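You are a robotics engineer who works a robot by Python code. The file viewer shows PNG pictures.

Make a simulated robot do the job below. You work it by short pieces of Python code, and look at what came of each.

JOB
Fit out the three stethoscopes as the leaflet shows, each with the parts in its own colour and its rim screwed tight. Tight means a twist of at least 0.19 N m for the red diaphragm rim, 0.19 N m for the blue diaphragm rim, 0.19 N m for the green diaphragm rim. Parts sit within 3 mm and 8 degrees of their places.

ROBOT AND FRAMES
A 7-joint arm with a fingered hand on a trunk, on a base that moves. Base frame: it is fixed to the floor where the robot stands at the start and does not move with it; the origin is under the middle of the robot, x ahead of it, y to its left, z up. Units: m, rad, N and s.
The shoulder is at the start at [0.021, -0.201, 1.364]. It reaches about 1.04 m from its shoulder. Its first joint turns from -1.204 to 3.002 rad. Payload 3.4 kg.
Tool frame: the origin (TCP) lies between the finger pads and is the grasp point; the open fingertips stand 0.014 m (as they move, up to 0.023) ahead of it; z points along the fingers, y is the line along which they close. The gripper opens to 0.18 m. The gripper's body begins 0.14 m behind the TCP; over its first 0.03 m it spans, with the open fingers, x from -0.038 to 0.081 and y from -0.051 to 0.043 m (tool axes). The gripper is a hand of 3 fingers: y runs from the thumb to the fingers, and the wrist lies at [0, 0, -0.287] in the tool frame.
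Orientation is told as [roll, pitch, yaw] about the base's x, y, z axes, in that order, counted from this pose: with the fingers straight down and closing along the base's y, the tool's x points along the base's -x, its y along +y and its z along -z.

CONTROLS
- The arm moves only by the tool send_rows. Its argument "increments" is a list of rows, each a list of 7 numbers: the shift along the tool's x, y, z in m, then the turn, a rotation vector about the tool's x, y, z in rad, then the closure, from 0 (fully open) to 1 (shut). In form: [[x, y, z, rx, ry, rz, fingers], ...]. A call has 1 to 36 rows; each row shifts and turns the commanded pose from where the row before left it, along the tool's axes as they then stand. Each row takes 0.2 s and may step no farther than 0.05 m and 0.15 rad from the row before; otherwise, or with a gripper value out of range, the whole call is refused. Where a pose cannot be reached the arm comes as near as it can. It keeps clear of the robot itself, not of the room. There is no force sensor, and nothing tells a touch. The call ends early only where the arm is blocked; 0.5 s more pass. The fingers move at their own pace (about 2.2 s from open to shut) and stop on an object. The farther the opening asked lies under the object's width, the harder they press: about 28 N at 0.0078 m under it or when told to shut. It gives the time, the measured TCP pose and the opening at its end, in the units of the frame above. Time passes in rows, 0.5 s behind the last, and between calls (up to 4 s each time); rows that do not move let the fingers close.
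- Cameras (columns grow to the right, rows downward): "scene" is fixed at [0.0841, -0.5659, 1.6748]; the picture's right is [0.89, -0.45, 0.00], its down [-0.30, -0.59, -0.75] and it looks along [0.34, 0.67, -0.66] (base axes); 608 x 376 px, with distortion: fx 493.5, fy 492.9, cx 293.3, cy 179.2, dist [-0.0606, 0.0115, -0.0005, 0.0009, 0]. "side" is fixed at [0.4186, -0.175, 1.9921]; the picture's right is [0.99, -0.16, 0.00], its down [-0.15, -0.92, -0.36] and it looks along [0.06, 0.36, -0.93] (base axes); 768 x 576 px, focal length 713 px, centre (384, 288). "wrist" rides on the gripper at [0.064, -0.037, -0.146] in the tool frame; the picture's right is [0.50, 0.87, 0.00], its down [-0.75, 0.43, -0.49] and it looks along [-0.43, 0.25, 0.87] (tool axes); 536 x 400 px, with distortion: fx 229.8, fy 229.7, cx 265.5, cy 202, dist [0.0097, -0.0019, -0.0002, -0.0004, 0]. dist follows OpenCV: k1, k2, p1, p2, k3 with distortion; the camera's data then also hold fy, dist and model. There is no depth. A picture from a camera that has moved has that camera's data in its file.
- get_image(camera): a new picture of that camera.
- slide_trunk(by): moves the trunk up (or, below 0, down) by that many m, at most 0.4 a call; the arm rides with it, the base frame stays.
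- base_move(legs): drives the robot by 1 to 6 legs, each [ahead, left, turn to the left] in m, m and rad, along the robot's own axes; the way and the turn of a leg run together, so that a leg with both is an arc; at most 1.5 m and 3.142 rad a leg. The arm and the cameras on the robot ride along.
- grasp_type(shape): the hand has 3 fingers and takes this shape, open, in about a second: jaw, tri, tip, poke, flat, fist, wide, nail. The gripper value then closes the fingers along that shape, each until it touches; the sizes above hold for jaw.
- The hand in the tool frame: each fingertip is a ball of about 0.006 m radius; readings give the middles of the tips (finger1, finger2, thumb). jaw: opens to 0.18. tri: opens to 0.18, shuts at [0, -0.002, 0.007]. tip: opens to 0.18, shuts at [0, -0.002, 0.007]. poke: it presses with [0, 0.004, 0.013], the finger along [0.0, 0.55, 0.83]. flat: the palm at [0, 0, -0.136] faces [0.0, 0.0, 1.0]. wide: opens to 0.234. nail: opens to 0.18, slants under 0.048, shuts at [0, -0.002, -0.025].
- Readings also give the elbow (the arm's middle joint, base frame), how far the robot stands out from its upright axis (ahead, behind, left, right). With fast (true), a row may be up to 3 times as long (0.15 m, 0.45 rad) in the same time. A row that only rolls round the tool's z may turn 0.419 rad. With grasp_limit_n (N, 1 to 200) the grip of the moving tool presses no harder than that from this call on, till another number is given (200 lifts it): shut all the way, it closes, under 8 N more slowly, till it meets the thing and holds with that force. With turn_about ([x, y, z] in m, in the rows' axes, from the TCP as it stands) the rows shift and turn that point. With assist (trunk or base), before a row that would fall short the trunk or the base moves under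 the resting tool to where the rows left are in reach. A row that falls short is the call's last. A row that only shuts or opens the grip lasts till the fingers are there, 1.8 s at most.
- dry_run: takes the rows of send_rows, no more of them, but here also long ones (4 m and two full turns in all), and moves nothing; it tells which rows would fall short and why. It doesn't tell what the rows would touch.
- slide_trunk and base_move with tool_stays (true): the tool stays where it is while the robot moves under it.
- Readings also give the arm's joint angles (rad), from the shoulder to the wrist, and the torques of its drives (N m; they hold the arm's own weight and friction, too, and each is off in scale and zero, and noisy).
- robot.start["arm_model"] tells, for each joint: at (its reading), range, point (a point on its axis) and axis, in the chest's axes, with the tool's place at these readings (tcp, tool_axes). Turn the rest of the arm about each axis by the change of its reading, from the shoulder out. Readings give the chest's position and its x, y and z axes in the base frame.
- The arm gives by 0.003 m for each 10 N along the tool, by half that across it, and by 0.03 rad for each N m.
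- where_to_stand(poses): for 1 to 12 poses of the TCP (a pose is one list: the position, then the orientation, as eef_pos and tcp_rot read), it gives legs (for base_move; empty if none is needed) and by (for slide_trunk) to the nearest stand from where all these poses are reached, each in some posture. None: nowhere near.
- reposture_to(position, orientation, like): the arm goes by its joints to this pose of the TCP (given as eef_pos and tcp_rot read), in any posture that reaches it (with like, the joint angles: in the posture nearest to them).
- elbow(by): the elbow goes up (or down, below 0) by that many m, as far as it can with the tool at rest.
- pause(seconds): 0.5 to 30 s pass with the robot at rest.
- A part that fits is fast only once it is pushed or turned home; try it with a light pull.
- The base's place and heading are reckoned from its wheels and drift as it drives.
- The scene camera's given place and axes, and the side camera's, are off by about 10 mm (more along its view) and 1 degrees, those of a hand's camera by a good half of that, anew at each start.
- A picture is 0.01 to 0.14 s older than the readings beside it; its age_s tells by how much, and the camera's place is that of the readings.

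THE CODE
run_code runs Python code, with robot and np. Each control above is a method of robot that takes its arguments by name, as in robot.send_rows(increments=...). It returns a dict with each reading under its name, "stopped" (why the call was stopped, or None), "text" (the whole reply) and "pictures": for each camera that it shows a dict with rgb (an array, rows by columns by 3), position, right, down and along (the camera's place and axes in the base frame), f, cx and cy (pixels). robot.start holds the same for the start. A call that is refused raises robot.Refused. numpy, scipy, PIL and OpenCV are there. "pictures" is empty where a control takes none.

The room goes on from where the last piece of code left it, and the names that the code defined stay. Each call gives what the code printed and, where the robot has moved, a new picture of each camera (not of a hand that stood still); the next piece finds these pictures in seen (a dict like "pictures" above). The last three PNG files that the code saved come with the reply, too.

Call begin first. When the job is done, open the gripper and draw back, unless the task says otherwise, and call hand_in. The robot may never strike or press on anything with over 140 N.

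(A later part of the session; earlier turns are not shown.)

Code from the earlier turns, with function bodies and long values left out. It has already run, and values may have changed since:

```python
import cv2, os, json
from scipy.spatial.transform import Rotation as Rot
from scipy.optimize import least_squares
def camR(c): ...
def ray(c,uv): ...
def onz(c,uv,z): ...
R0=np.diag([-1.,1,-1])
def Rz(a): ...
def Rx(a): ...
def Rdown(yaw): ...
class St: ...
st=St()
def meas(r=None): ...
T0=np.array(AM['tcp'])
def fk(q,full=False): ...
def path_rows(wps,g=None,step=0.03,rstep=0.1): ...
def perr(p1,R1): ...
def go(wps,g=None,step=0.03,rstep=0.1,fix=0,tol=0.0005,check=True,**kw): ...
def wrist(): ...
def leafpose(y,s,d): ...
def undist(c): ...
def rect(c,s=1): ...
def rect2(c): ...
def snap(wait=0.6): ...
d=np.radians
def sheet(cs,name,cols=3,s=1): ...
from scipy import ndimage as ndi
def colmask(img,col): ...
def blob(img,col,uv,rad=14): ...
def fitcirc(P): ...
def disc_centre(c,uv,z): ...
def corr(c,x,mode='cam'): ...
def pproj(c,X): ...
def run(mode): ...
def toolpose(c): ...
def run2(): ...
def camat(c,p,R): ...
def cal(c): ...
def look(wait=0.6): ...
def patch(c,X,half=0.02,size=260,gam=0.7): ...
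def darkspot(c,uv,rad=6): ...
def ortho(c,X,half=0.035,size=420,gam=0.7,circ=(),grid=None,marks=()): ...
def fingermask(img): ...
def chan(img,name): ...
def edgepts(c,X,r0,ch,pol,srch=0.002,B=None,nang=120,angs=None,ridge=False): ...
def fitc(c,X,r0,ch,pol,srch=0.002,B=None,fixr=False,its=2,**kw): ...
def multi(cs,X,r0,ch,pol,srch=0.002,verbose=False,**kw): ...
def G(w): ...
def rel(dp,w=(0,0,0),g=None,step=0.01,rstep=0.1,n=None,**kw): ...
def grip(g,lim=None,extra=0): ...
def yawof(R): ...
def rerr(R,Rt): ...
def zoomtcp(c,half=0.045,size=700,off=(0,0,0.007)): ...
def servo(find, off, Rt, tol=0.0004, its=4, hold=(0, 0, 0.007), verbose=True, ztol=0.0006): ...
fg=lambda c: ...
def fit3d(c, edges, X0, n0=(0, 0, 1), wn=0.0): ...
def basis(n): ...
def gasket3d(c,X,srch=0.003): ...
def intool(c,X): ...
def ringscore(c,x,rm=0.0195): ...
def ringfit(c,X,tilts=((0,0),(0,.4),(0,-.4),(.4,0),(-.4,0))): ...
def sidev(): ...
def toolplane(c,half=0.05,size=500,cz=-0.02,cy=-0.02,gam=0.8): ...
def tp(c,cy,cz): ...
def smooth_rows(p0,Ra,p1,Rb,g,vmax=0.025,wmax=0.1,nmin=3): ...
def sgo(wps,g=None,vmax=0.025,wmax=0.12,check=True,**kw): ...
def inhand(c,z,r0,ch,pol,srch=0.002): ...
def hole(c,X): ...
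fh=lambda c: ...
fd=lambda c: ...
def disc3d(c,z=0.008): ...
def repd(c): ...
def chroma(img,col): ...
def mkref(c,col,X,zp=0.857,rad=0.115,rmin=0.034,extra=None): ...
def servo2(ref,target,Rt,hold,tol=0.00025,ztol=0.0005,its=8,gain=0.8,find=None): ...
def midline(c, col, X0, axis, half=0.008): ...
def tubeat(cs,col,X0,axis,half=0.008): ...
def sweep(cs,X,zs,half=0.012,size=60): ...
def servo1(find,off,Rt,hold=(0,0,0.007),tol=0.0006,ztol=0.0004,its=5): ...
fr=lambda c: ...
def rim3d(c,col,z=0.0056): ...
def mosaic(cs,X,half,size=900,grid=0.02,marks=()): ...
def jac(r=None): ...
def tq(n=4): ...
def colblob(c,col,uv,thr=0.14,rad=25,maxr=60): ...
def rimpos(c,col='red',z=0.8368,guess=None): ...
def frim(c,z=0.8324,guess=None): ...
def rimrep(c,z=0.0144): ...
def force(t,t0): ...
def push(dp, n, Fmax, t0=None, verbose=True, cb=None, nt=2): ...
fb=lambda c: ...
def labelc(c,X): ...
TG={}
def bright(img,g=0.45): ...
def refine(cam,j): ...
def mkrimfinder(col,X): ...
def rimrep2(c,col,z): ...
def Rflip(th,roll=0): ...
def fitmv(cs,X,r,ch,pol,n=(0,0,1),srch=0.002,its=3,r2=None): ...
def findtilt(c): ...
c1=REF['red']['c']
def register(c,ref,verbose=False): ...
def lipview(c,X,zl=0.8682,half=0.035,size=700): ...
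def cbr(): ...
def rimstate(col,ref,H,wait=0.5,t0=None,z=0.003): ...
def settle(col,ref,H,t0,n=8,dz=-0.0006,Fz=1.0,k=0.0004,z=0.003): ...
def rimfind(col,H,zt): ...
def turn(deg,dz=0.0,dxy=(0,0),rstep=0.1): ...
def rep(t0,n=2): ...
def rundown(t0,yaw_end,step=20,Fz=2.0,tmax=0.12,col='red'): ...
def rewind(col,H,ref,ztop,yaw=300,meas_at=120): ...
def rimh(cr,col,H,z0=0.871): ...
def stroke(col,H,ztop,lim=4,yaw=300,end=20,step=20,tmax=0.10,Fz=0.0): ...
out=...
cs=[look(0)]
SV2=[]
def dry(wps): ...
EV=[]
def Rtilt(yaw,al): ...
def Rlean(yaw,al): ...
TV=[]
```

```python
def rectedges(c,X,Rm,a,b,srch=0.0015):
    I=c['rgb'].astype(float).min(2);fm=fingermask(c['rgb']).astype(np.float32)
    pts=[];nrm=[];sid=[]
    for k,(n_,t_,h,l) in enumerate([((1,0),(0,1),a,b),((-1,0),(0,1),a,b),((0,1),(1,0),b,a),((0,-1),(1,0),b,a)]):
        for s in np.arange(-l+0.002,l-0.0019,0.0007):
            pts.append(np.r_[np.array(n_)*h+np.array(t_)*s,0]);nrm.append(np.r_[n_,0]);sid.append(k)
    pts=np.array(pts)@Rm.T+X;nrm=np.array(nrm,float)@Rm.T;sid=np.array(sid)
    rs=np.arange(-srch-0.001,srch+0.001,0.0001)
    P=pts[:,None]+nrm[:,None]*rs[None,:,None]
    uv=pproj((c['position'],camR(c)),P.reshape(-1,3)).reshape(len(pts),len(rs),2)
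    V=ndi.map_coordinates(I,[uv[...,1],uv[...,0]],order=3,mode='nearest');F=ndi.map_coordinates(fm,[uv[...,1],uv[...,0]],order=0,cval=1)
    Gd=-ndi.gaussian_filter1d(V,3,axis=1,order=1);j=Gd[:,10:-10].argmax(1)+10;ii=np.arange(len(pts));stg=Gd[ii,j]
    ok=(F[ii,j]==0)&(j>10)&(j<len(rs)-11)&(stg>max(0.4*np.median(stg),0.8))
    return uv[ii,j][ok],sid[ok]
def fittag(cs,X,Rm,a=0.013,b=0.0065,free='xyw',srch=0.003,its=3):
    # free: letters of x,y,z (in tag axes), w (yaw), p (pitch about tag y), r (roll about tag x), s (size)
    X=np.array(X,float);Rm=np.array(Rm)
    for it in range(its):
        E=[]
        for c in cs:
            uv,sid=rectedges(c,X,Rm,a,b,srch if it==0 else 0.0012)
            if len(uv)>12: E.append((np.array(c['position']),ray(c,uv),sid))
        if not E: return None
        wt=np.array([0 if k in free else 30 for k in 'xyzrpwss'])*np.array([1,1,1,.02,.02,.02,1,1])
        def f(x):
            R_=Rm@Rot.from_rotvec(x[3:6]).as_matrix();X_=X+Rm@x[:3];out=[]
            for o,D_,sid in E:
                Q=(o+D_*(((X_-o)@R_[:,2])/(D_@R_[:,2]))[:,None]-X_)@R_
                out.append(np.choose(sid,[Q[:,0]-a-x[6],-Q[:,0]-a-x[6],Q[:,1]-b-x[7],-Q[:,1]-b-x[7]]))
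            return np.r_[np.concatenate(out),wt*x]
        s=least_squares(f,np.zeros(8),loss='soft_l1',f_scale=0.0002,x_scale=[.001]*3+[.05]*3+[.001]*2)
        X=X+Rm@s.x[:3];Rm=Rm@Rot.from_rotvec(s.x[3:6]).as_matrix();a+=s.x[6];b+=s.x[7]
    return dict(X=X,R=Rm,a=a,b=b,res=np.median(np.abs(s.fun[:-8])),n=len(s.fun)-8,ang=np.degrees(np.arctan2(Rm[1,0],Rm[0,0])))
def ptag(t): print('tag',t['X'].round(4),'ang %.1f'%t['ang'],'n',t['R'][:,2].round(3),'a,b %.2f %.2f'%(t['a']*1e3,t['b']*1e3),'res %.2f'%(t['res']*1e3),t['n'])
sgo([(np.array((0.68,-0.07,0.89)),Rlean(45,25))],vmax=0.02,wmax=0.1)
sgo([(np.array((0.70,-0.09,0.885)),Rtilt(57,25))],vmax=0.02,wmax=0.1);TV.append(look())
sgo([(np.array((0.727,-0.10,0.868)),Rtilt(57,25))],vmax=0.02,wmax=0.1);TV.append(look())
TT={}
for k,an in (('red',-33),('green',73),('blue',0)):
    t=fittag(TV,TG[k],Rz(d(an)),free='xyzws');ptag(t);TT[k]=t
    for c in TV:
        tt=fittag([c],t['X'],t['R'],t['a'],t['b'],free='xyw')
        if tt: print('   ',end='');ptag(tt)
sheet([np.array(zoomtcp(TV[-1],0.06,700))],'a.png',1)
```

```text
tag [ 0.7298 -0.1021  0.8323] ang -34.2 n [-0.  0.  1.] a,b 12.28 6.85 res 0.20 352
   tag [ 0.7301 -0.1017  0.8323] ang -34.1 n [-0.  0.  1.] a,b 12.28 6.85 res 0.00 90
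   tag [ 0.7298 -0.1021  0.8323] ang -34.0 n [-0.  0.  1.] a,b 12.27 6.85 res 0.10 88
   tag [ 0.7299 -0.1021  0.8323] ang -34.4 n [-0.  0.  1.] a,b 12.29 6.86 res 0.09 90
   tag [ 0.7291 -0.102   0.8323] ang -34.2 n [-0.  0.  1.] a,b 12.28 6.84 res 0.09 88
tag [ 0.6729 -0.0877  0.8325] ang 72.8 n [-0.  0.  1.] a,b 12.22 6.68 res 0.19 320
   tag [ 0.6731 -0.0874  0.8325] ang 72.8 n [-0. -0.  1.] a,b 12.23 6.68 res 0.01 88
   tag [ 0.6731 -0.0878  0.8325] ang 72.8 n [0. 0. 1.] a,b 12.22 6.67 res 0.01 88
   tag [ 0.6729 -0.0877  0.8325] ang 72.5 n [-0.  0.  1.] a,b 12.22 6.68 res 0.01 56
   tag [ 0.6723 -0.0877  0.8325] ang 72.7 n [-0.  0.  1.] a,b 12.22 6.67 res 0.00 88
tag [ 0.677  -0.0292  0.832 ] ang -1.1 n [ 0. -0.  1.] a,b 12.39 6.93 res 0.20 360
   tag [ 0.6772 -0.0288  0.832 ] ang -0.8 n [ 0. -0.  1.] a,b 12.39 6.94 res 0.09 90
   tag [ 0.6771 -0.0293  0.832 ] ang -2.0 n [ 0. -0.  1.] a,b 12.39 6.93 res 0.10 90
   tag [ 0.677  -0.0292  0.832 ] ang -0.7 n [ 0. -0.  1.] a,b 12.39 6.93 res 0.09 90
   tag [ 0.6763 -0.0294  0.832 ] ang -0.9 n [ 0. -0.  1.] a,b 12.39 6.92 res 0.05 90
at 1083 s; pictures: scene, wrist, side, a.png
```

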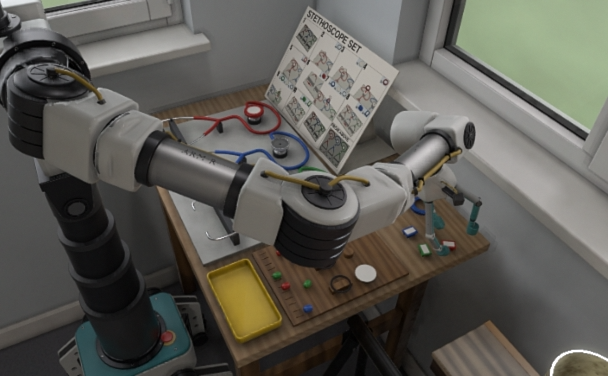

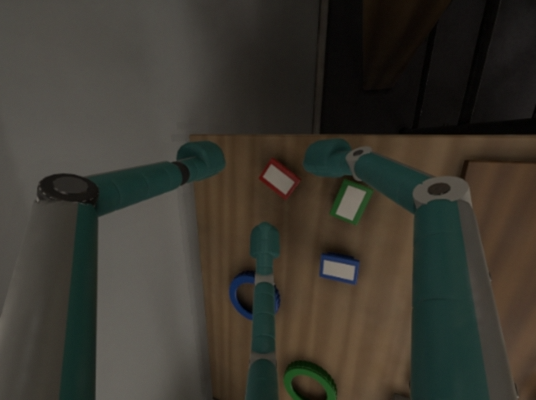

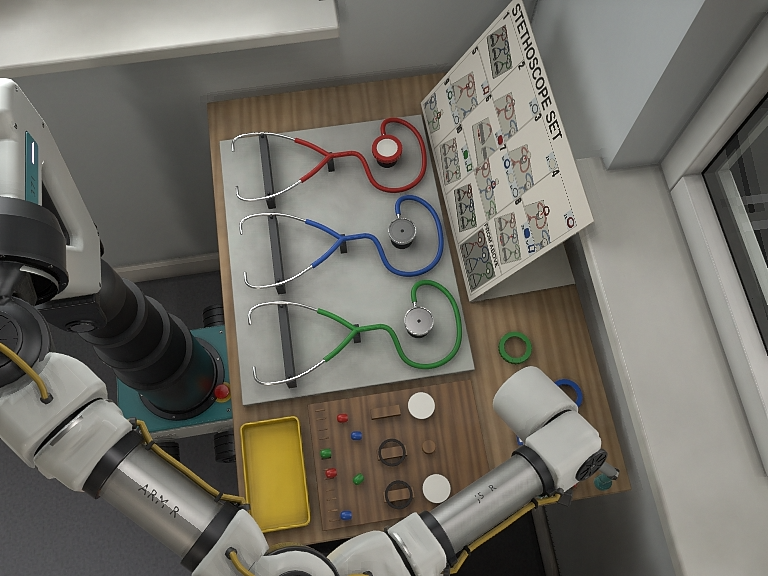

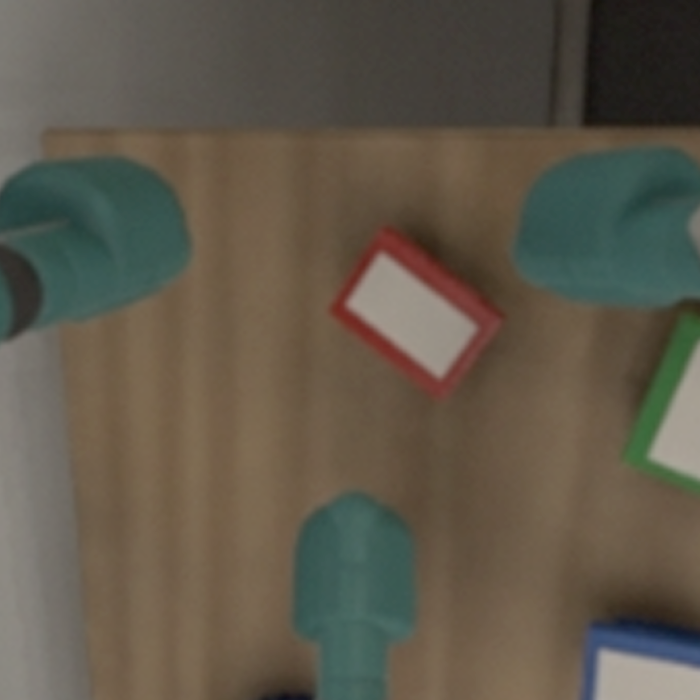

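```python
TA,TB=0.01225,0.0068
PIN=np.array([0,0.0095,0.007])
def tagfinder(t,free='xyw'):
    def f(c):
        a=fittag([c],t['X'],t['R'],TA,TB,free=free);assert a and a['n']>50 and a['res']<0.00025,a;print('  ',end='');ptag(a);return a['X']
    return f
t=TT['red'];Rt=Rtilt(90+t['ang'],25)
grip(G(0.036))
c,e=servo1(tagfinder(t),[0,0,0.016],Rt,hold=PIN)
print(c['tips'],c['w'])
c,e=servo1(tagfinder(t),[0,0,0.004],Rt,hold=PIN,tol=0.0005)
hit,t0,F=push([0,0,-0.0011],5,1.0)
c=look();X=tagfinder(t)(c);print('tag minus pinch',(X-(c['P']+c['R']@PIN))*1000)
print((c['tips']@c['R'].T+c['P']-X)@t['R']*1000)
sheet([np.array(zoomtcp(c,0.045,700))],'a.png',1)
```

```text
tag [ 0.729  -0.1019  0.8323] ang -34.3 n [-0.  0.  1.] a,b 12.25 6.80 res 0.00 80
servo err mm [ 6.17 -5.29 -8.48] rot [ 0.0016 -0.0014 -0.0207]
  tag [ 0.7298 -0.1014  0.8323] ang -34.7 n [-0.  0.  1.] a,b 12.25 6.79 res 0.01 88
servo err mm [ 0.51  0.33 -0.98] rot [ 0.0024 -0.0051 -0.0056]
  tag [ 0.7288 -0.1028  0.8323] ang -34.4 n [-0.  0.  1.] a,b 12.25 6.79 res 0.01 88
servo err mm [-0.18  0.02 -0.32] rot [ 0.0026 -0.0051 -0.0054]
[[ 0.021   0.0119  0.0072]
 [-0.0213  0.0118  0.0071]
 [-0.0002 -0.0239  0.0067]] 0.0363
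  tag [ 0.7288 -0.1027  0.8323] ang -34.3 n [-0.  0.  1.] a,b 12.25 6.79 res 0.00 88
servo err mm [ -0.16  -0.02 -12.32] rot [ 0.0026 -0.0051 -0.0054]
  tag [ 0.7296 -0.1017  0.8323] ang -34.3 n [-0.  0.  1.] a,b 12.26 6.80 res 0.05 88
servo err mm [ 0.07  0.05 -0.4 ] rot [ 0.0022 -0.0042 -0.007 ]
  tag [ 0.7296 -0.1009  0.8323] ang -34.4 n [-0.  0.  1.] a,b 12.25 6.80 res 0.00 88
servo err mm [ 0.16 -0.6   1.38] rot [ 0.0007 -0.0048 -0.0048]
  tag [ 0.7292 -0.1015  0.8323] ang -34.4 n [-0.  0.  1.] a,b 12.25 6.80 res 0.00 88
servo err mm [-0.07  0.21  0.19] rot [ 0.0005 -0.0036 -0.007 ]
Traceback (most recent call last):
  File "code63", line 8, in push
    rel(dp);F=force(tq(nt),t0);p,_=meas()
              ~~~~~^^^^^^^^^^^
  File "code63", line 2, in force
    def force(t,t0): return -np.linalg.lstsq(jac()[:,:3]/np.array([1,1,1,.7,.3,.3,.3])[:,None],(t-t0)/np.array([1,1,1,.7,.3,.3,.3]),rcond=None)[0]
                                             ~~~^^
  File "code58", line 7, in jac
    r=r or st.r;q=np.array(r['joint angles']);p,R,pts,axs=fk(q,True);C=np.array(r['chest axes']).T
                                                          ~~^^^^^^^^
  File "code7", line 11, in fk
    if full: return R@T0+t,R@TA,np.array(pts),np.array(axs)
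                           ~^~~
ValueError: matmul: Input operand 1 does not have enough dimensions (has 0, gufunc core with signature (n?,k),(k,m?)->(n?,m?) requires 1)
at 1096 s; pictures: scene, wrist, side
```

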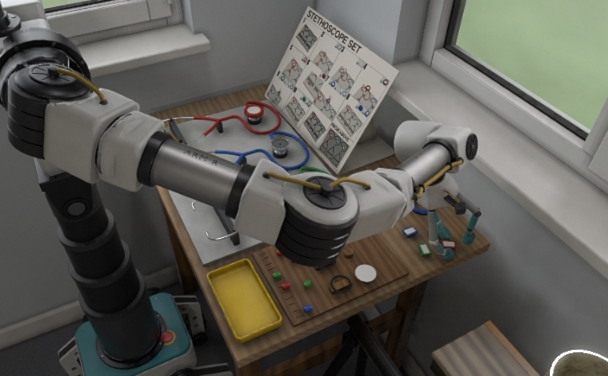

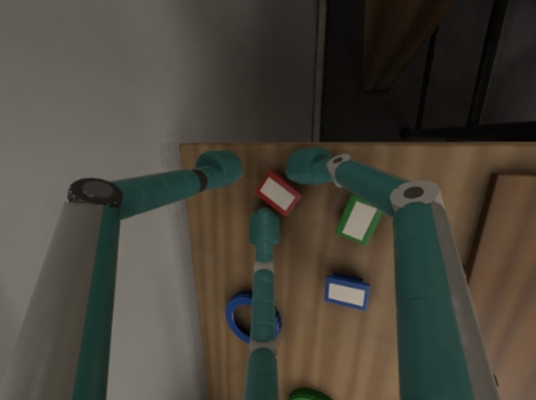

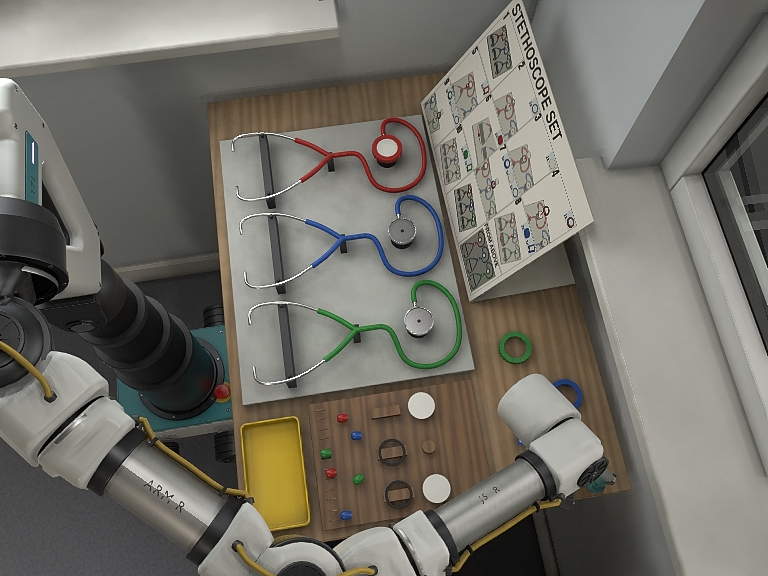

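```python
am=robot.start['arm_model'];print(am.keys(),am['tool_axes'],T0)
import types
used=set()
for k,v in list(globals().items()):
    if isinstance(v,types.FunctionType):
        def names(co):
            s=set(co.co_names)
            for cc in co.co_consts:
                if isinstance(cc,types.CodeType): s|=names(cc)
            return s
        used|={n for n in names(v.__code__) if n in globals() and not isinstance(globals()[n],(types.FunctionType,types.ModuleType))}
print(sorted(used))
```

```text
dict_keys(['at', 'range', 'point', 'axis', 'slides', 'tcp', 'tool_axes']) [[-1.0, 0.0001, -0.0055], [0.0001, 0.9999, -0.0117], [0.0055, -0.0117, -0.9999]] [ 0.3567 -0.3969 -0.1961]
['AP', 'AX', 'CH', 'CP', 'CR', 'DK', 'GK', 'HD', 'L0', 'R0', 'RM', 'Rl', 'Rot', 'SV', 'T', 'T0', 'TA', 'TB', 'XB', 'Xr', 'ax', 'byv', 'camR0', 'camT', 'cs', 'd', 'keys', 'known', 'mR', 'mp', 'nL', 'nr', 'q0', 'qlim', 'r', 'r_', 'robot', 'solt', 'st', 'upL', 'x']
at 1096 s; pictures: none, as the robot has not moved
```

```python
LA,LB=0.01225,0.0068
TA=np.array(am['tool_axes']).T
print(rerr(np.array(st.r['chest axes']).T@fk(np.array(st.r['joint angles']))[1],meas()[1]))
def tagfinder(t,free='xyw'):
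    def f(c):
        a=fittag([c],t['X'],t['R'],LA,LB,free=free);assert a and a['n']>50 and a['res']<0.00025,a;print('  ',end='');ptag(a);return a['X']
    return f
t=TT['red']
hit,t0,F=push([0,0,-0.0011],4,1.0)
c=look();X=tagfinder(t)(c);print('tag minus pinch',(X-(c['P']+c['R']@PIN))*1000)
print((c['tips']@c['R'].T+c['P']-X)@t['R']*1000)
sheet([np.array(zoomtcp(c,0.045,700))],'a.png',1)
```

```text
[0.0037 0.0018 0.0001]
0 P [ 0.7348 -0.1057  0.8451] F [-0.  -0.1  0.1] t7 0.15 
1 P [ 0.7357 -0.1057  0.8442] F [-0.1 -0.2  0.2] t7 0.13 
2 P [ 0.7353 -0.105   0.8421] F [ 0.  -0.1 -0.1] t7 0.15 
3 P [ 0.7342 -0.1052  0.8405] F [ 0.  -0.1 -0. ] t7 0.14 
  tag [ 0.7295 -0.102   0.8323] ang -34.3 n [-0.  0.  1.] a,b 12.25 6.79 res 0.01 88
tag minus pinch [-0.0693  0.3949  2.3157]
[[ -1.6944 -21.3026  -3.4463]
 [ -1.8925  20.9972  -3.4255]
 [ 30.4855   0.1265  11.9347]]
at 1104 s; pictures: scene, wrist, side, a.png
```

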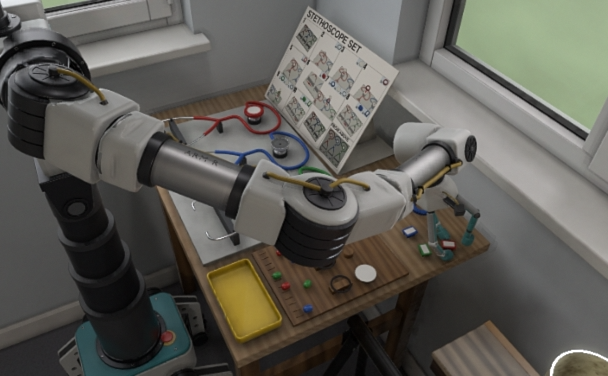

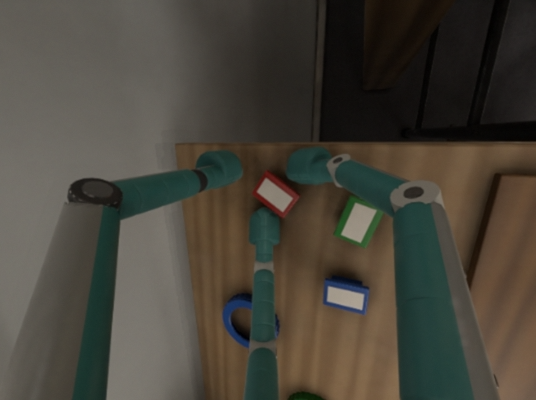

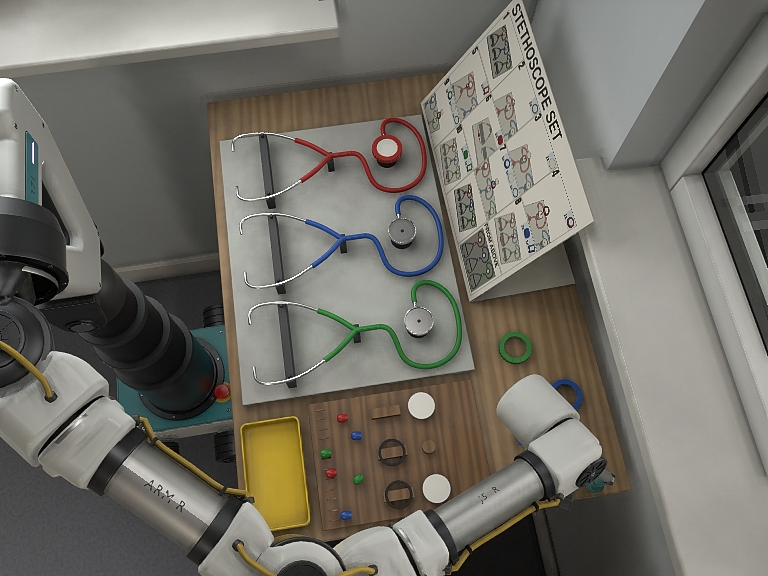

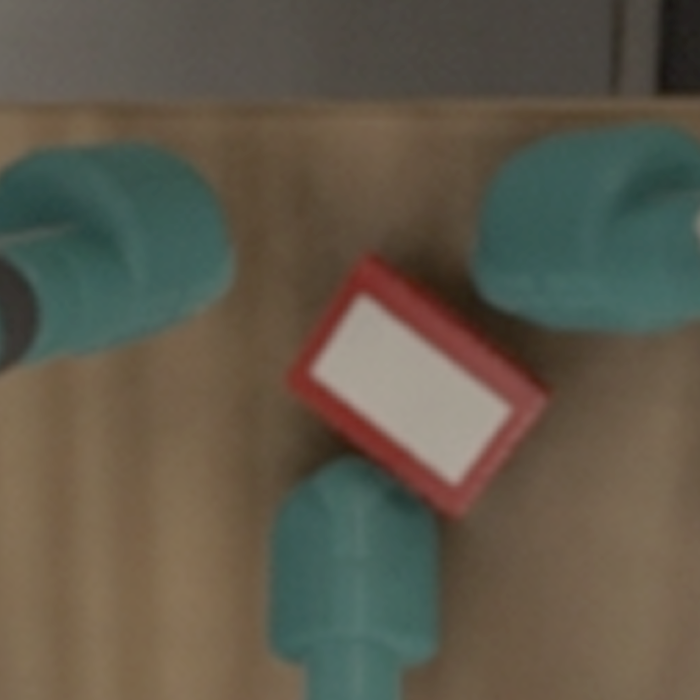

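```python
def taginhand(c,prev=None,al=25,free='xyzrpw'):
    Rm=c['R']@(Rx(d(al)).T@R0.T@Rz(d(-90)) if prev is None else prev[1]);X=c['P']+c['R']@(PIN if prev is None else prev[0])
    if prev is None: X=X+Rm[:,2]*0.002
    a=fittag([c],X,Rm,LA,LB,free=free)
    if a is None or a['n']<30: print('TAG NOT FOUND');raise RuntimeError('lost')
    Rn=(Rx(d(al)).T@R0.T@Rz(d(-90)));Rrel=c['R'].T@a['R'];x=intool(c,a['X'])
    print('t %.0f in hand: off(tag axes) mm'%st.r['t'],((x-PIN)@Rn*1000).round(1),'rot deg',np.degrees(Rot.from_matrix(Rn.T@Rrel).as_rotvec()).round(1),'res %.2f'%(a['res']*1e3),a['n'],'R',(np.linalg.norm(c['tips'][:,:2],axis=1)*1000).round(1));cs.append(c)
    return x,Rrel
cs=[]
h=taginhand(look(0))
grip(G(0.020),lim=1.5,extra=2)
h=taginhand(look(),h)
rel([0,0,0.004],step=0.001)
h=taginhand(look(),h)
h=taginhand(look(2),h)
sheet([np.array(zoomtcp(c,0.035,450)) for c in cs],'a.png',4)
```

```text
t 1104 in hand: off(tag axes) mm [-0.2  0.6  1.6] rot deg [-0.5 -1.  -0.8] res 0.01 88 R [24.1 24.4 23.9]
t 1110 in hand: off(tag axes) mm [ 0.8 -0.4  2.7] rot deg [ 0.2 -1.2 -2.5] res 0.00 88 R [19.1 17.7 19.9]
t 1114 in hand: off(tag axes) mm [ 0.8 -0.5  2.8] rot deg [ 0.1 -0.7 -2.4] res 0.00 88 R [19.1 17.7 19.9]
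t 1116 in hand: off(tag axes) mm [ 0.8 -0.5  2.9] rot deg [-0.2 -1.  -2.6] res 0.01 88 R [19.1 17.7 19.9]
at 1117 s; pictures: scene, wrist, side, a.png
```

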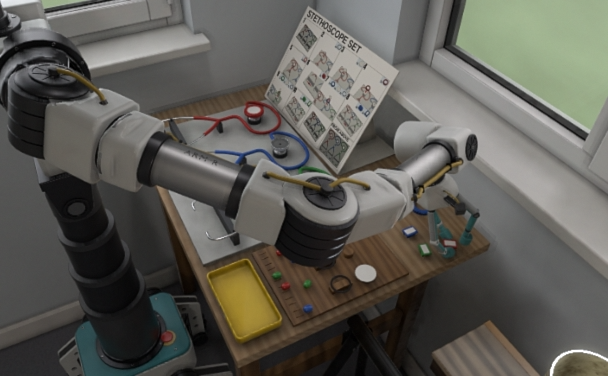

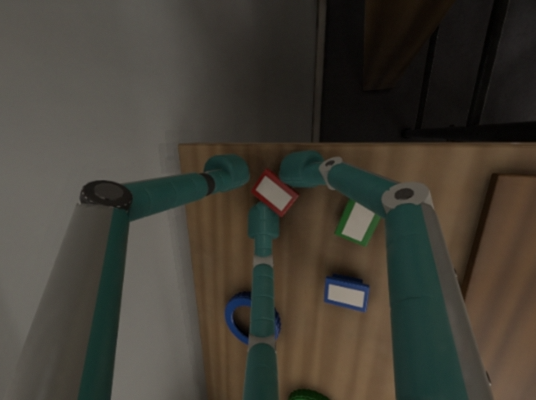

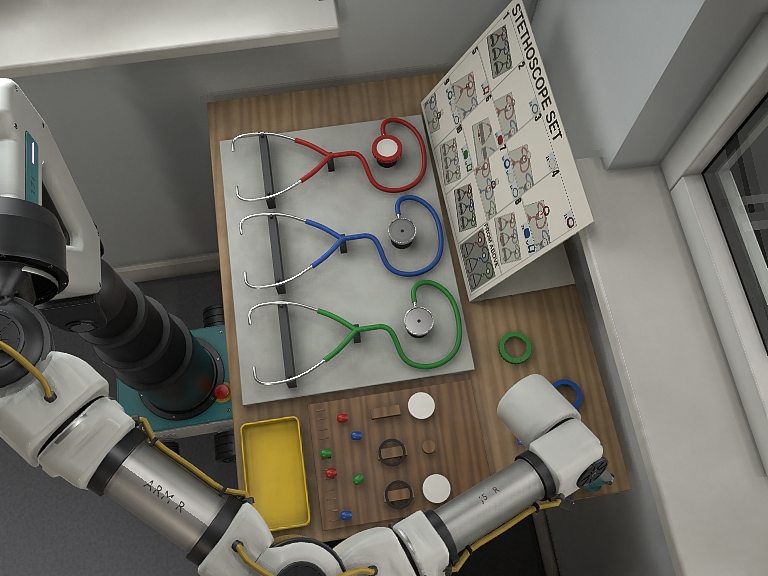

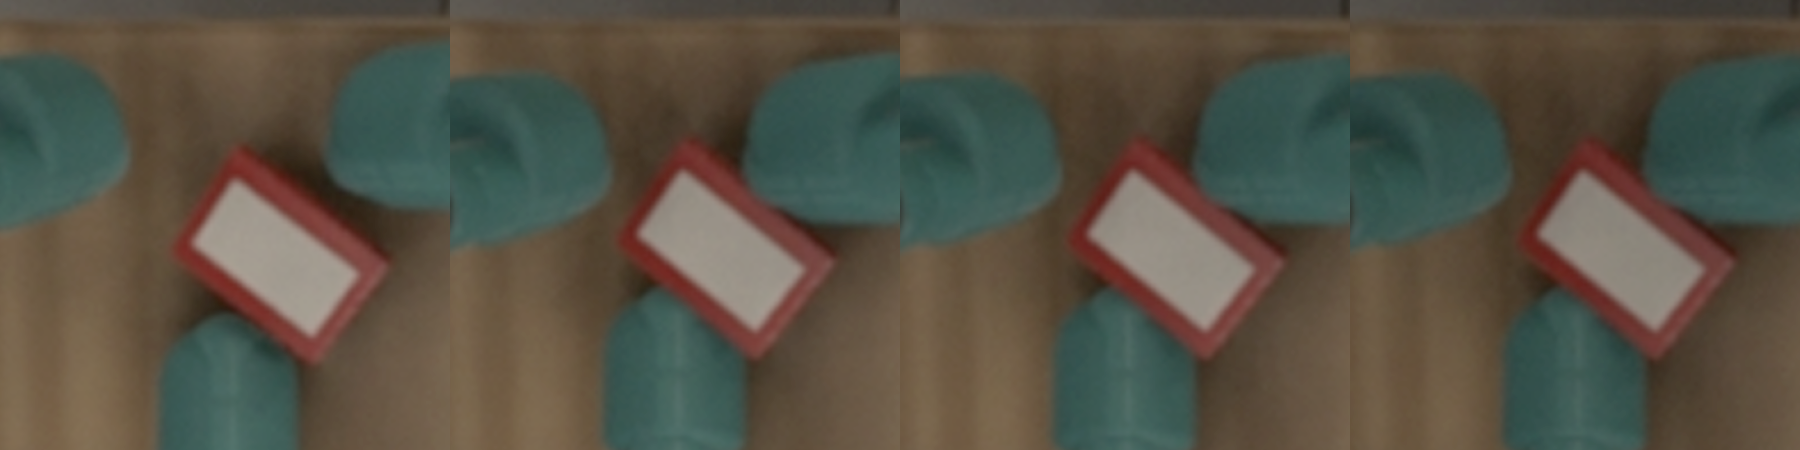

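```python
def tubeline(c,col,X,xs,half=0.008):
    I=chroma(c['rgb'],col);fm=fingermask(c['rgb']).astype(np.float32);out=[]
    ys=np.arange(-half,half,0.0001)
    for x in xs:
        P=np.c_[np.full_like(ys,x),X[1]+ys,np.full_like(ys,X[2])];uv=pproj((c['position'],camR(c)),P)
        V=ndi.map_coordinates(I,[uv[:,1],uv[:,0]],order=3);F=ndi.map_coordinates(fm,[uv[:,1],uv[:,0]],order=0,cval=1)
        if F.any(): continue
        g=ndi.gaussian_filter1d(V,3,order=1);i,j=g.argmax(),g.argmin()
        if 0.007<ys[j]-ys[i]<0.0105: out.append((x,X[1]+(ys[i]+ys[j])/2,ys[j]-ys[i]))
    return np.array(out)
def tube3d(vs,col,X,xs):
    A=[];b=[]
    for c in vs:
        o=tubeline(c,col,X,xs)
        if len(o)<4: continue
        y=np.median(o[:,1]);s=(c['position'][1]-y)/(c['position'][2]-X[2]);A.append([1,-s]);b.append(y);print('  view y %.4f w %.4f slope %.2f n %d'%(y,np.median(o[:,2]),s,len(o)))
    sol=np.linalg.lstsq(np.array(A),np.array(b),rcond=None)[0];return sol[0],X[2]+sol[1]
print(tube3d(SV2+[c1]+out,'red',[0.458,0.518,0.8675],np.arange(0.447,0.472,0.001)))
cs=[]
for p,yw in [((0.70,-0.06,0.875),60),((0.60,0.03,0.915),80),((0.50,0.2,0.92),90),((0.465,0.38,0.92),90),((0.462,0.545,0.91),90)]:
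    sgo([(np.array(p),Rtilt(yw,25))],vmax=0.018,wmax=0.06)
    h=taginhand(look(),h)
c=cs[-1]
sheet([ortho(c,[0.458,0.518,0.8665],0.06,700,grid=0.01)],'a.png',1)
```

```text
view y 0.5181 w 0.0080 slope -0.23 n 22
  view y 0.5184 w 0.0082 slope 0.20 n 20
  view y 0.5195 w 0.0084 slope 0.41 n 25
  view y 0.5193 w 0.0076 slope 0.22 n 25
  view y 0.5179 w 0.0086 slope 0.39 n 10
  view y 0.5194 w 0.0082 slope 0.24 n 25
(np.float64(0.5185741442426425), np.float64(0.8663502530074441))
t 1122 in hand: off(tag axes) mm [ 0.9 -0.3  2.3] rot deg [-0.3 -1.  -2.6] res 0.00 88 R [19.1 17.7 19.9]
t 1127 in hand: off(tag axes) mm [ 0.8 -0.5  3. ] rot deg [-0.3 -0.3 -2.2] res 0.00 88 R [19.1 17.7 19.9]
t 1133 in hand: off(tag axes) mm [ 1.  -0.2  2.3] rot deg [-0.2 -1.  -2.5] res 0.00 88 R [19.1 17.7 19.9]
t 1139 in hand: off(tag axes) mm [ 0.9 -0.5  2.9] rot deg [ 0.2 -0.1 -2.1] res 0.00 88 R [19.1 17.7 19.9]
t 1145 in hand: off(tag axes) mm [ 0.9 -0.4  2.5] rot deg [ 0.4 -0.4 -2.2] res 0.00 88 R [19.1 17.7 19.9]
at 1146 s; pictures: scene, wrist, side, a.png
```

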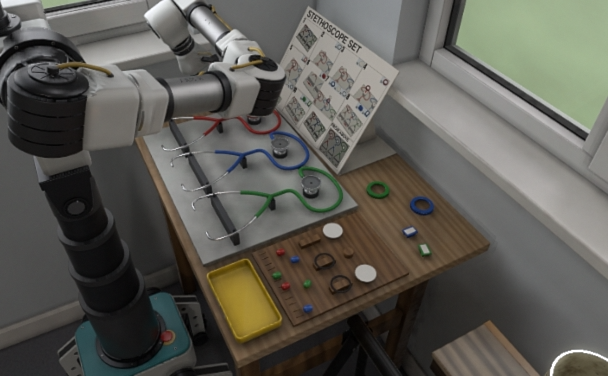

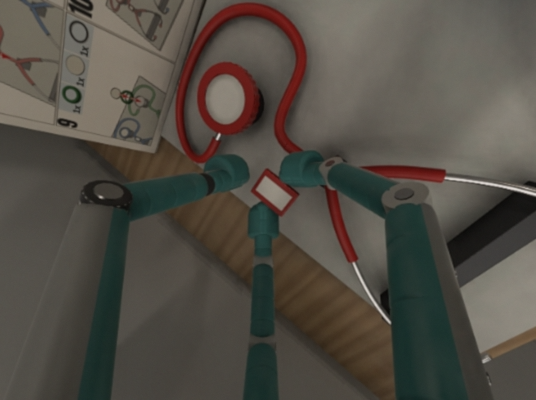

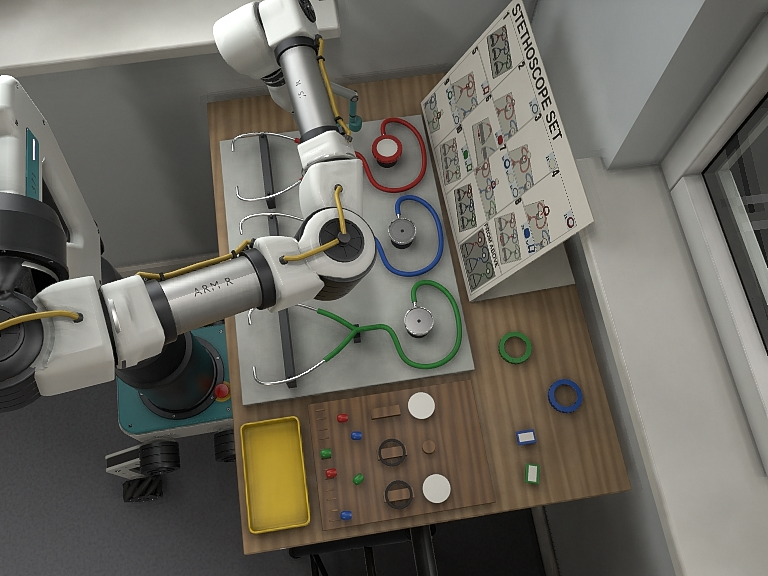

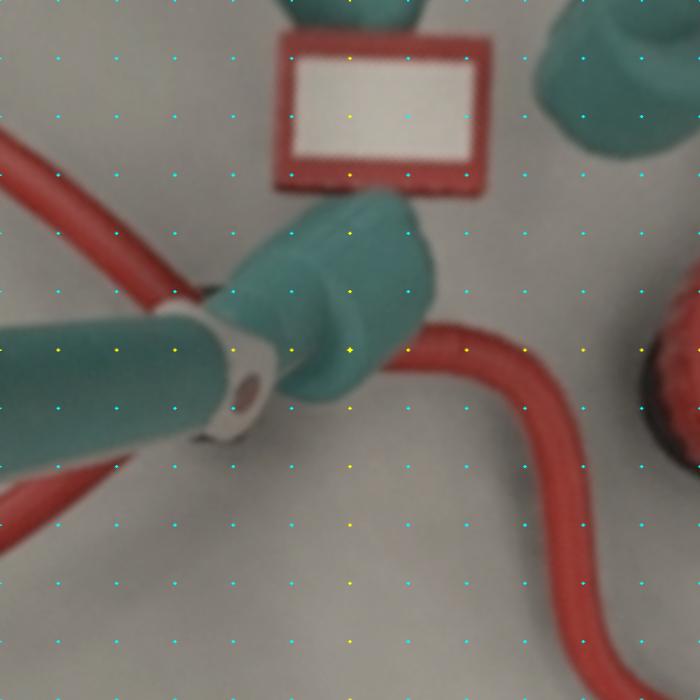

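```python
def mkref2(c,col,zp,box):
    I=chroma(c['rgb'],col);gy,gx=np.gradient(I);gm=np.hypot(gx,gy)
    m=(gm>0.25*np.percentile(gm,99.5))&ndi.binary_dilation(colmask(c['rgb'],col),iterations=3)&~ndi.binary_dilation(fingermask(c['rgb']),iterations=4)
    m[:4]=m[-4:]=0;m[:,:4]=m[:,-4:]=0
    v,u=np.nonzero(m);P=onz(c,np.c_[u,v].astype(float),zp);k=(P[:,0]>box[0])&(P[:,0]<box[1])&(P[:,1]>box[2])&(P[:,1]<box[3])
    return dict(P=P[k],I=I[v,u][k],col=col,c=c)
def regxy(c,ref,excl=None,verbose=True):
    I=chroma(c['rgb'],ref['col']);fm=ndi.binary_dilation(fingermask(c['rgb']),iterations=3)
    if excl is not None:
        m=np.zeros(fm.shape,np.uint8);cv2.fillConvexPoly(m,cv2.convexHull(pproj((c['position'],camR(c)),excl).round().astype(np.int32)),1);fm|=ndi.binary_dilation(m>0,iterations=3)
    uv=pproj((c['position'],camR(c)),ref['P']);ok=(uv[:,0]>4)&(uv[:,0]<531)&(uv[:,1]>4)&(uv[:,1]<395)
    ok[ok]&=~fm[uv[ok,1].round().astype(int),uv[ok,0].round().astype(int)]
    P,I0=ref['P'][ok],ref['I'][ok];Is=ndi.spline_filter(I,3)
    def f(x):
        uv=pproj((c['position']+np.r_[x[:2]*1e-3,0],camR(c)),P)
        v=ndi.map_coordinates(Is,[uv[:,1],uv[:,0]],order=3,prefilter=False,mode='nearest')
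        return (v*(1+x[2])+x[3]-I0)/0.04
    s=least_squares(f,np.zeros(4),loss='soft_l1',x_scale=[1,1,.05,.01])
    if verbose: print(' regxy',s.x.round(2),len(P),np.std(s.fun).round(2))
    return camat(c,c['P']+np.r_[s.x[:2]*1e-3,0],c['R'])
def tagbox(c,h):
    B=np.array([[sx*0.015,sy*0.0105,z] for sx in(-1,1) for sy in(-1,1) for z in(0,-0.003)]+[[sx*0.0105,sy*0.007,-0.0127] for sx in(-1,1) for sy in(-1,1)])
    return c['P']+(h[0]+B@h[1].T)@c['R'].T
def tagpose(c,h): return c['P']+c['R']@h[0],c['R']@h[1]
TUBE={'red':np.array([0.4578,0.5186,0.8664])}
ref0=SV2[0];o=tubeline(ref0,'red',TUBE['red'],np.arange(0.447,0.472,0.001));dy=TUBE['red'][1]-np.median(o[:,1]);print('dy',dy)
ref0=camat(ref0,ref0['P']+np.array([0,dy,0]),ref0['R'])
refT=mkref2(ref0,'red',0.8664,(0.395,0.485,0.47,0.57))
Rtag=Rz(d(-0.6));Rt=Rtag@h[1].T
T_=TUBE['red']+np.array([0,0,0.0041+0.0127+0.003])
sgo([(T_-Rt@h[0]+np.array([0,0,0.008]),Rt),(T_-Rt@h[0],Rt)],vmax=0.01)
c=look();h=taginhand(c,h);cr=regxy(c,refT,tagbox(c,h));X,Rm=tagpose(cr,h);print((X-TUBE['red'])*1000,np.degrees(rerr(Rm,Rtag)))
print(tubeline(cr,'red',TUBE['red'],np.arange(0.436,0.482,0.001)))
sheet([ortho(cr,TUBE['red'],0.045,700,grid=0.01),ortho(ref0,TUBE['red'],0.045,700,grid=0.01)],'a.png',2)
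```

```text
dy 0.000200000000000089
t 1151 in hand: off(tag axes) mm [ 0.9 -0.3  2.5] rot deg [ 0.5 -0.4 -2.3] res 0.00 88 R [19.1 17.7 19.9]
 regxy [ 0.11  0.69 -0.1   0.02] 780 0.8
[ 1.2445 -1.4869 20.5965] [-0.1853 -0.1612  0.029 ]
[[0.44   0.5192 0.0089]
 [0.441  0.519  0.0085]
 [0.442  0.5189 0.0082]
 [0.443  0.5188 0.0082]
 [0.444  0.5185 0.0089]
 [0.445  0.5179 0.0105]
 [0.478  0.5175 0.0091]
 [0.479  0.5173 0.0085]
 [0.48   0.5172 0.0084]
 [0.481  0.5168 0.0084]]
at 1152 s; pictures: scene, wrist, side, a.png
```

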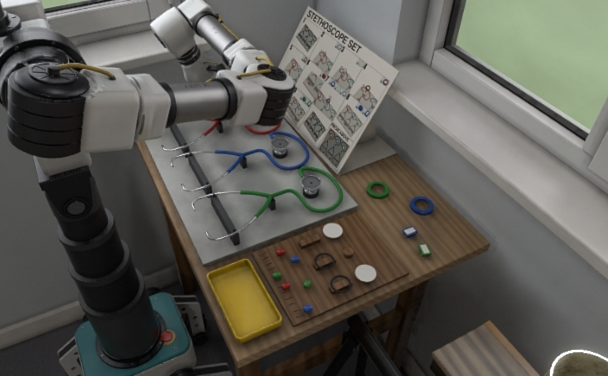

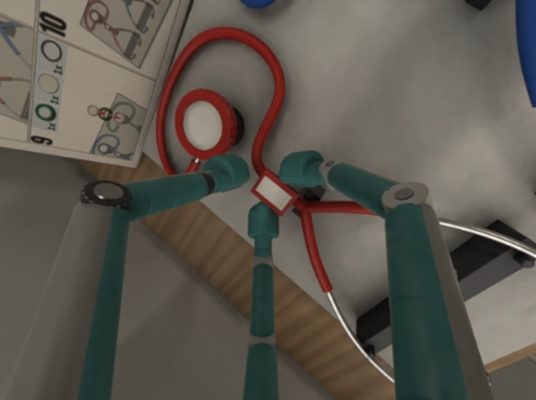

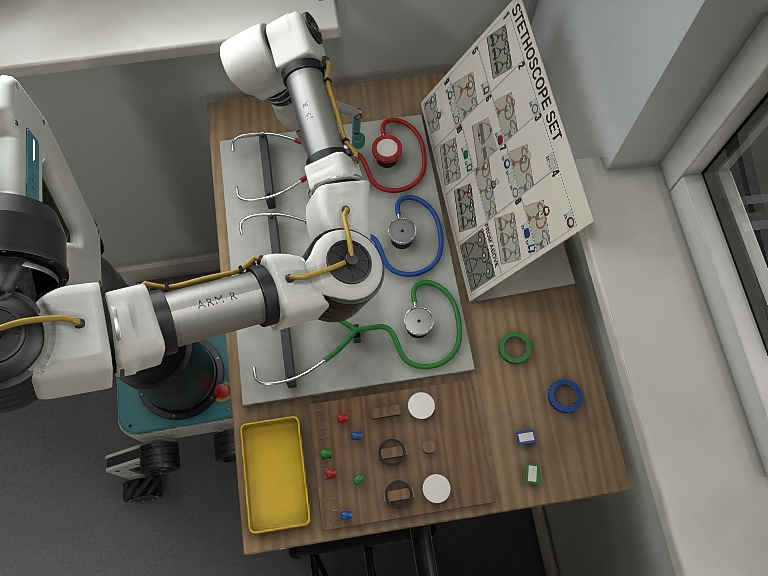

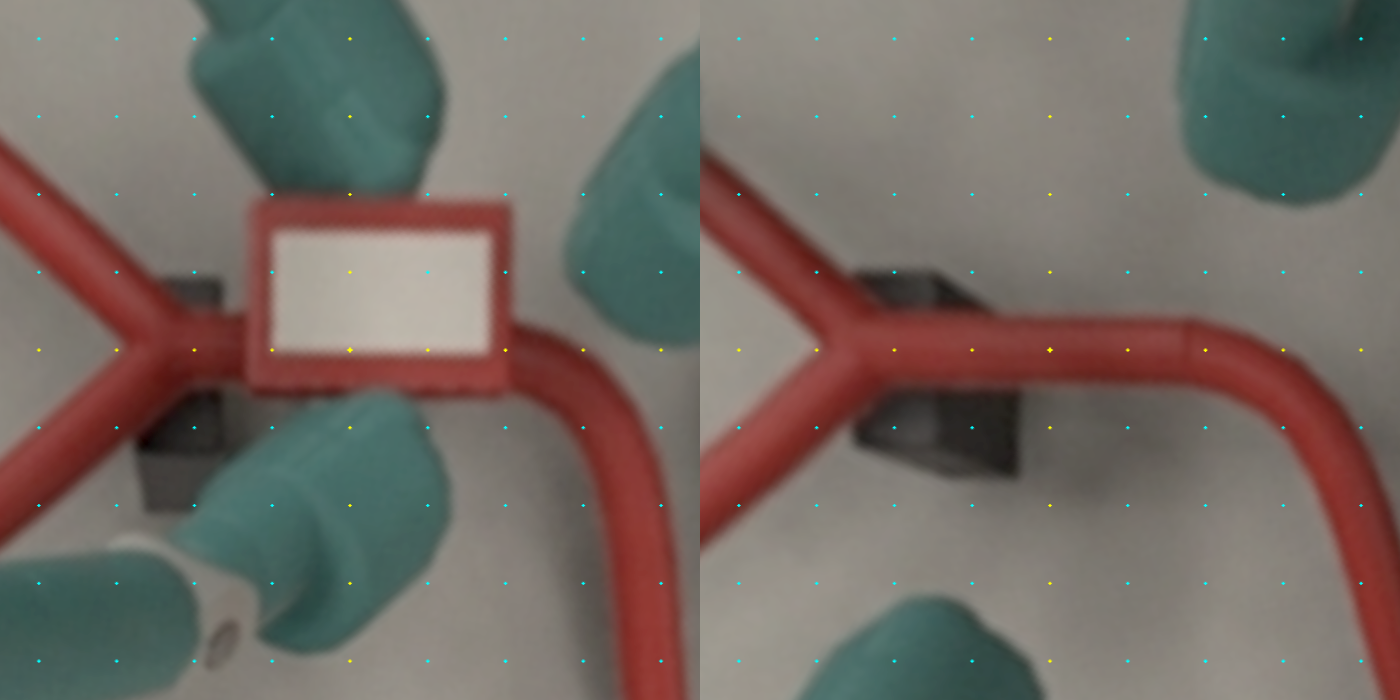

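```python
def tagstate(col,ref,h,wait=0.5):
    c=look(wait);h=taginhand(c,h);cr=regxy(c,ref,tagbox(c,h),verbose=False);X,Rm=tagpose(cr,h)
    print('   tag-seat mm',((X-TUBE[col])*1000).round(1),'rot',np.degrees(rerr(Rtag,Rm)).round(1));return h,X-TUBE[col],cr
def tagcentre(col,ref,h,dz,tol=0.0004,its=5):
    for i in range(its):
        h,e,cr=tagstate(col,ref,h)
        if abs(e[1])<tol and abs(e[0])<0.0007: break
        rel([-e[0]*0.8,-e[1]*0.8,(dz-e[2])*0.7])
    return h,e
h,e=tagcentre('red',refT,h,0.0185)
t0=tq(3)
for i in range(12):
    rel([-e[0]*0.3,-e[1]*0.3,-0.0012]);F=force(tq(2),t0);print('F',F.round(1));h,e,cr=tagstate('red',refT,h,0)
    if np.linalg.norm(F)>1.2: break
sheet([ortho(cr,TUBE['red'],0.045,700,grid=0.01),np.array(zoomtcp(cr,0.045,700))],'a.png',2)
```

```text
t 1155 in hand: off(tag axes) mm [ 0.9 -0.4  2.6] rot deg [ 0.5 -0.3 -2.2] res 0.00 88 R [19.1 17.7 19.9]
   tag-seat mm [ 1.2 -1.5 20.6] rot [0.1 0.3 0.1]
t 1157 in hand: off(tag axes) mm [ 1.  -0.3  2.3] rot deg [ 0.6 -0.8 -2.4] res 0.00 88 R [19.1 17.7 19.9]
   tag-seat mm [-0.5 -0.8 19. ] rot [ 0.3 -0.3 -0.1]
t 1159 in hand: off(tag axes) mm [ 0.9 -0.4  2.6] rot deg [ 0.4 -0.3 -2.4] res 0.00 88 R [19.1 17.7 19.9]
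   tag-seat mm [ 0. -0. 19.] rot [ 0.1  0.2 -0.1]
F [ 0.   0.  -0.1]
t 1165 in hand: off(tag axes) mm [ 0.9 -0.4  2.6] rot deg [ 0.4 -0.2 -2.2] res 0.00 88 R [19.1 17.7 19.9]
   tag-seat mm [ 0.6  0.5 17.5] rot [0.1 0.3 0.1]
F [-0.   0.1 -0.2]
t 1168 in hand: off(tag axes) mm [ 1.  -0.3  2.3] rot deg [ 0.6 -0.7 -2.3] res 0.01 88 R [19.1 17.7 19.9]
   tag-seat mm [-0.1  0.7 16.3] rot [ 0.3 -0.2  0. ]
F [ 0.  -0.1 -0.3]
t 1171 in hand: off(tag axes) mm [ 1.  -0.5  2.7] rot deg [ 0.1  0.5 -2.2] res 0.00 88 R [19.1 17.7 19.9]
   tag-seat mm [ 0.1  0.4 14.5] rot [-0.3  0.9  0.1]
F [ 0.   0.  -0.1]
t 1174 in hand: off(tag axes) mm [ 1.  -0.3  2.5] rot deg [ 0.5 -0.8 -2.4] res 0.00 88 R [19.1 17.7 19.9]
   tag-seat mm [ 0.1  0.  13.5] rot [ 0.2 -0.3 -0. ]
F [ 0.1 -0.1  0. ]
t 1177 in hand: off(tag axes) mm [ 1.  -0.4  2.5] rot deg [ 0.3 -0.3 -2.2] res 0.00 88 R [19.1 17.7 19.9]
   tag-seat mm [ 0.2 -0.4 12.6] rot [0.  0.2 0.1]
F [ 0.1 -0.  -0.2]
t 1180 in hand: off(tag axes) mm [ 1.  -0.3  2.3] rot deg [ 0.4 -1.  -2.3] res 0.00 88 R [19.1 17.7 19.9]
   tag-seat mm [ 0.4 -0.5 11.7] rot [ 0.1 -0.5 -0. ]
F [ 0.1  0.1 -0. ]
t 1184 in hand: off(tag axes) mm [ 1.1 -0.2  2.3] rot deg [ 1.3 -0.3 -2.6] res 0.00 88 R [19.1 17.7 19.9]
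   tag-seat mm [ 0.6 -0.5  9.9] rot [ 0.9  0.2 -0.3]
F [ 0.2 -0.5 -0.1]
t 1187 in hand: off(tag axes) mm [ 1.1 -0.5  2.6] rot deg [-0.4 -0.9 -2.6] res 0.00 88 R [19.1 17.7 19.9]
   tag-seat mm [0.2 0.  9.3] rot [-0.8 -0.5 -0.3]
F [ 0.1 -0.1  0.4]
t 1190 in hand: off(tag axes) mm [ 1.1 -0.3  3. ] rot deg [ 0.  -1.1 -2.5] res 0.01 88 R [19.1 17.7 19.9]
   tag-seat mm [0.3 0.2 8.4] rot [-0.3 -0.5 -0.2]
F [0.2 0.  1.5]
t 1193 in hand: off(tag axes) mm [ 1.5 -0.3  4. ] rot deg [ 0.5 -0.6 -2.2] res 0.00 88 R [18.7 17.4 19.9]
   tag-seat mm [ 0.2 -0.1  8.9] rot [ 0.2 -0.1  0.1]
at 1194 s; pictures: scene, wrist, side, a.png
```

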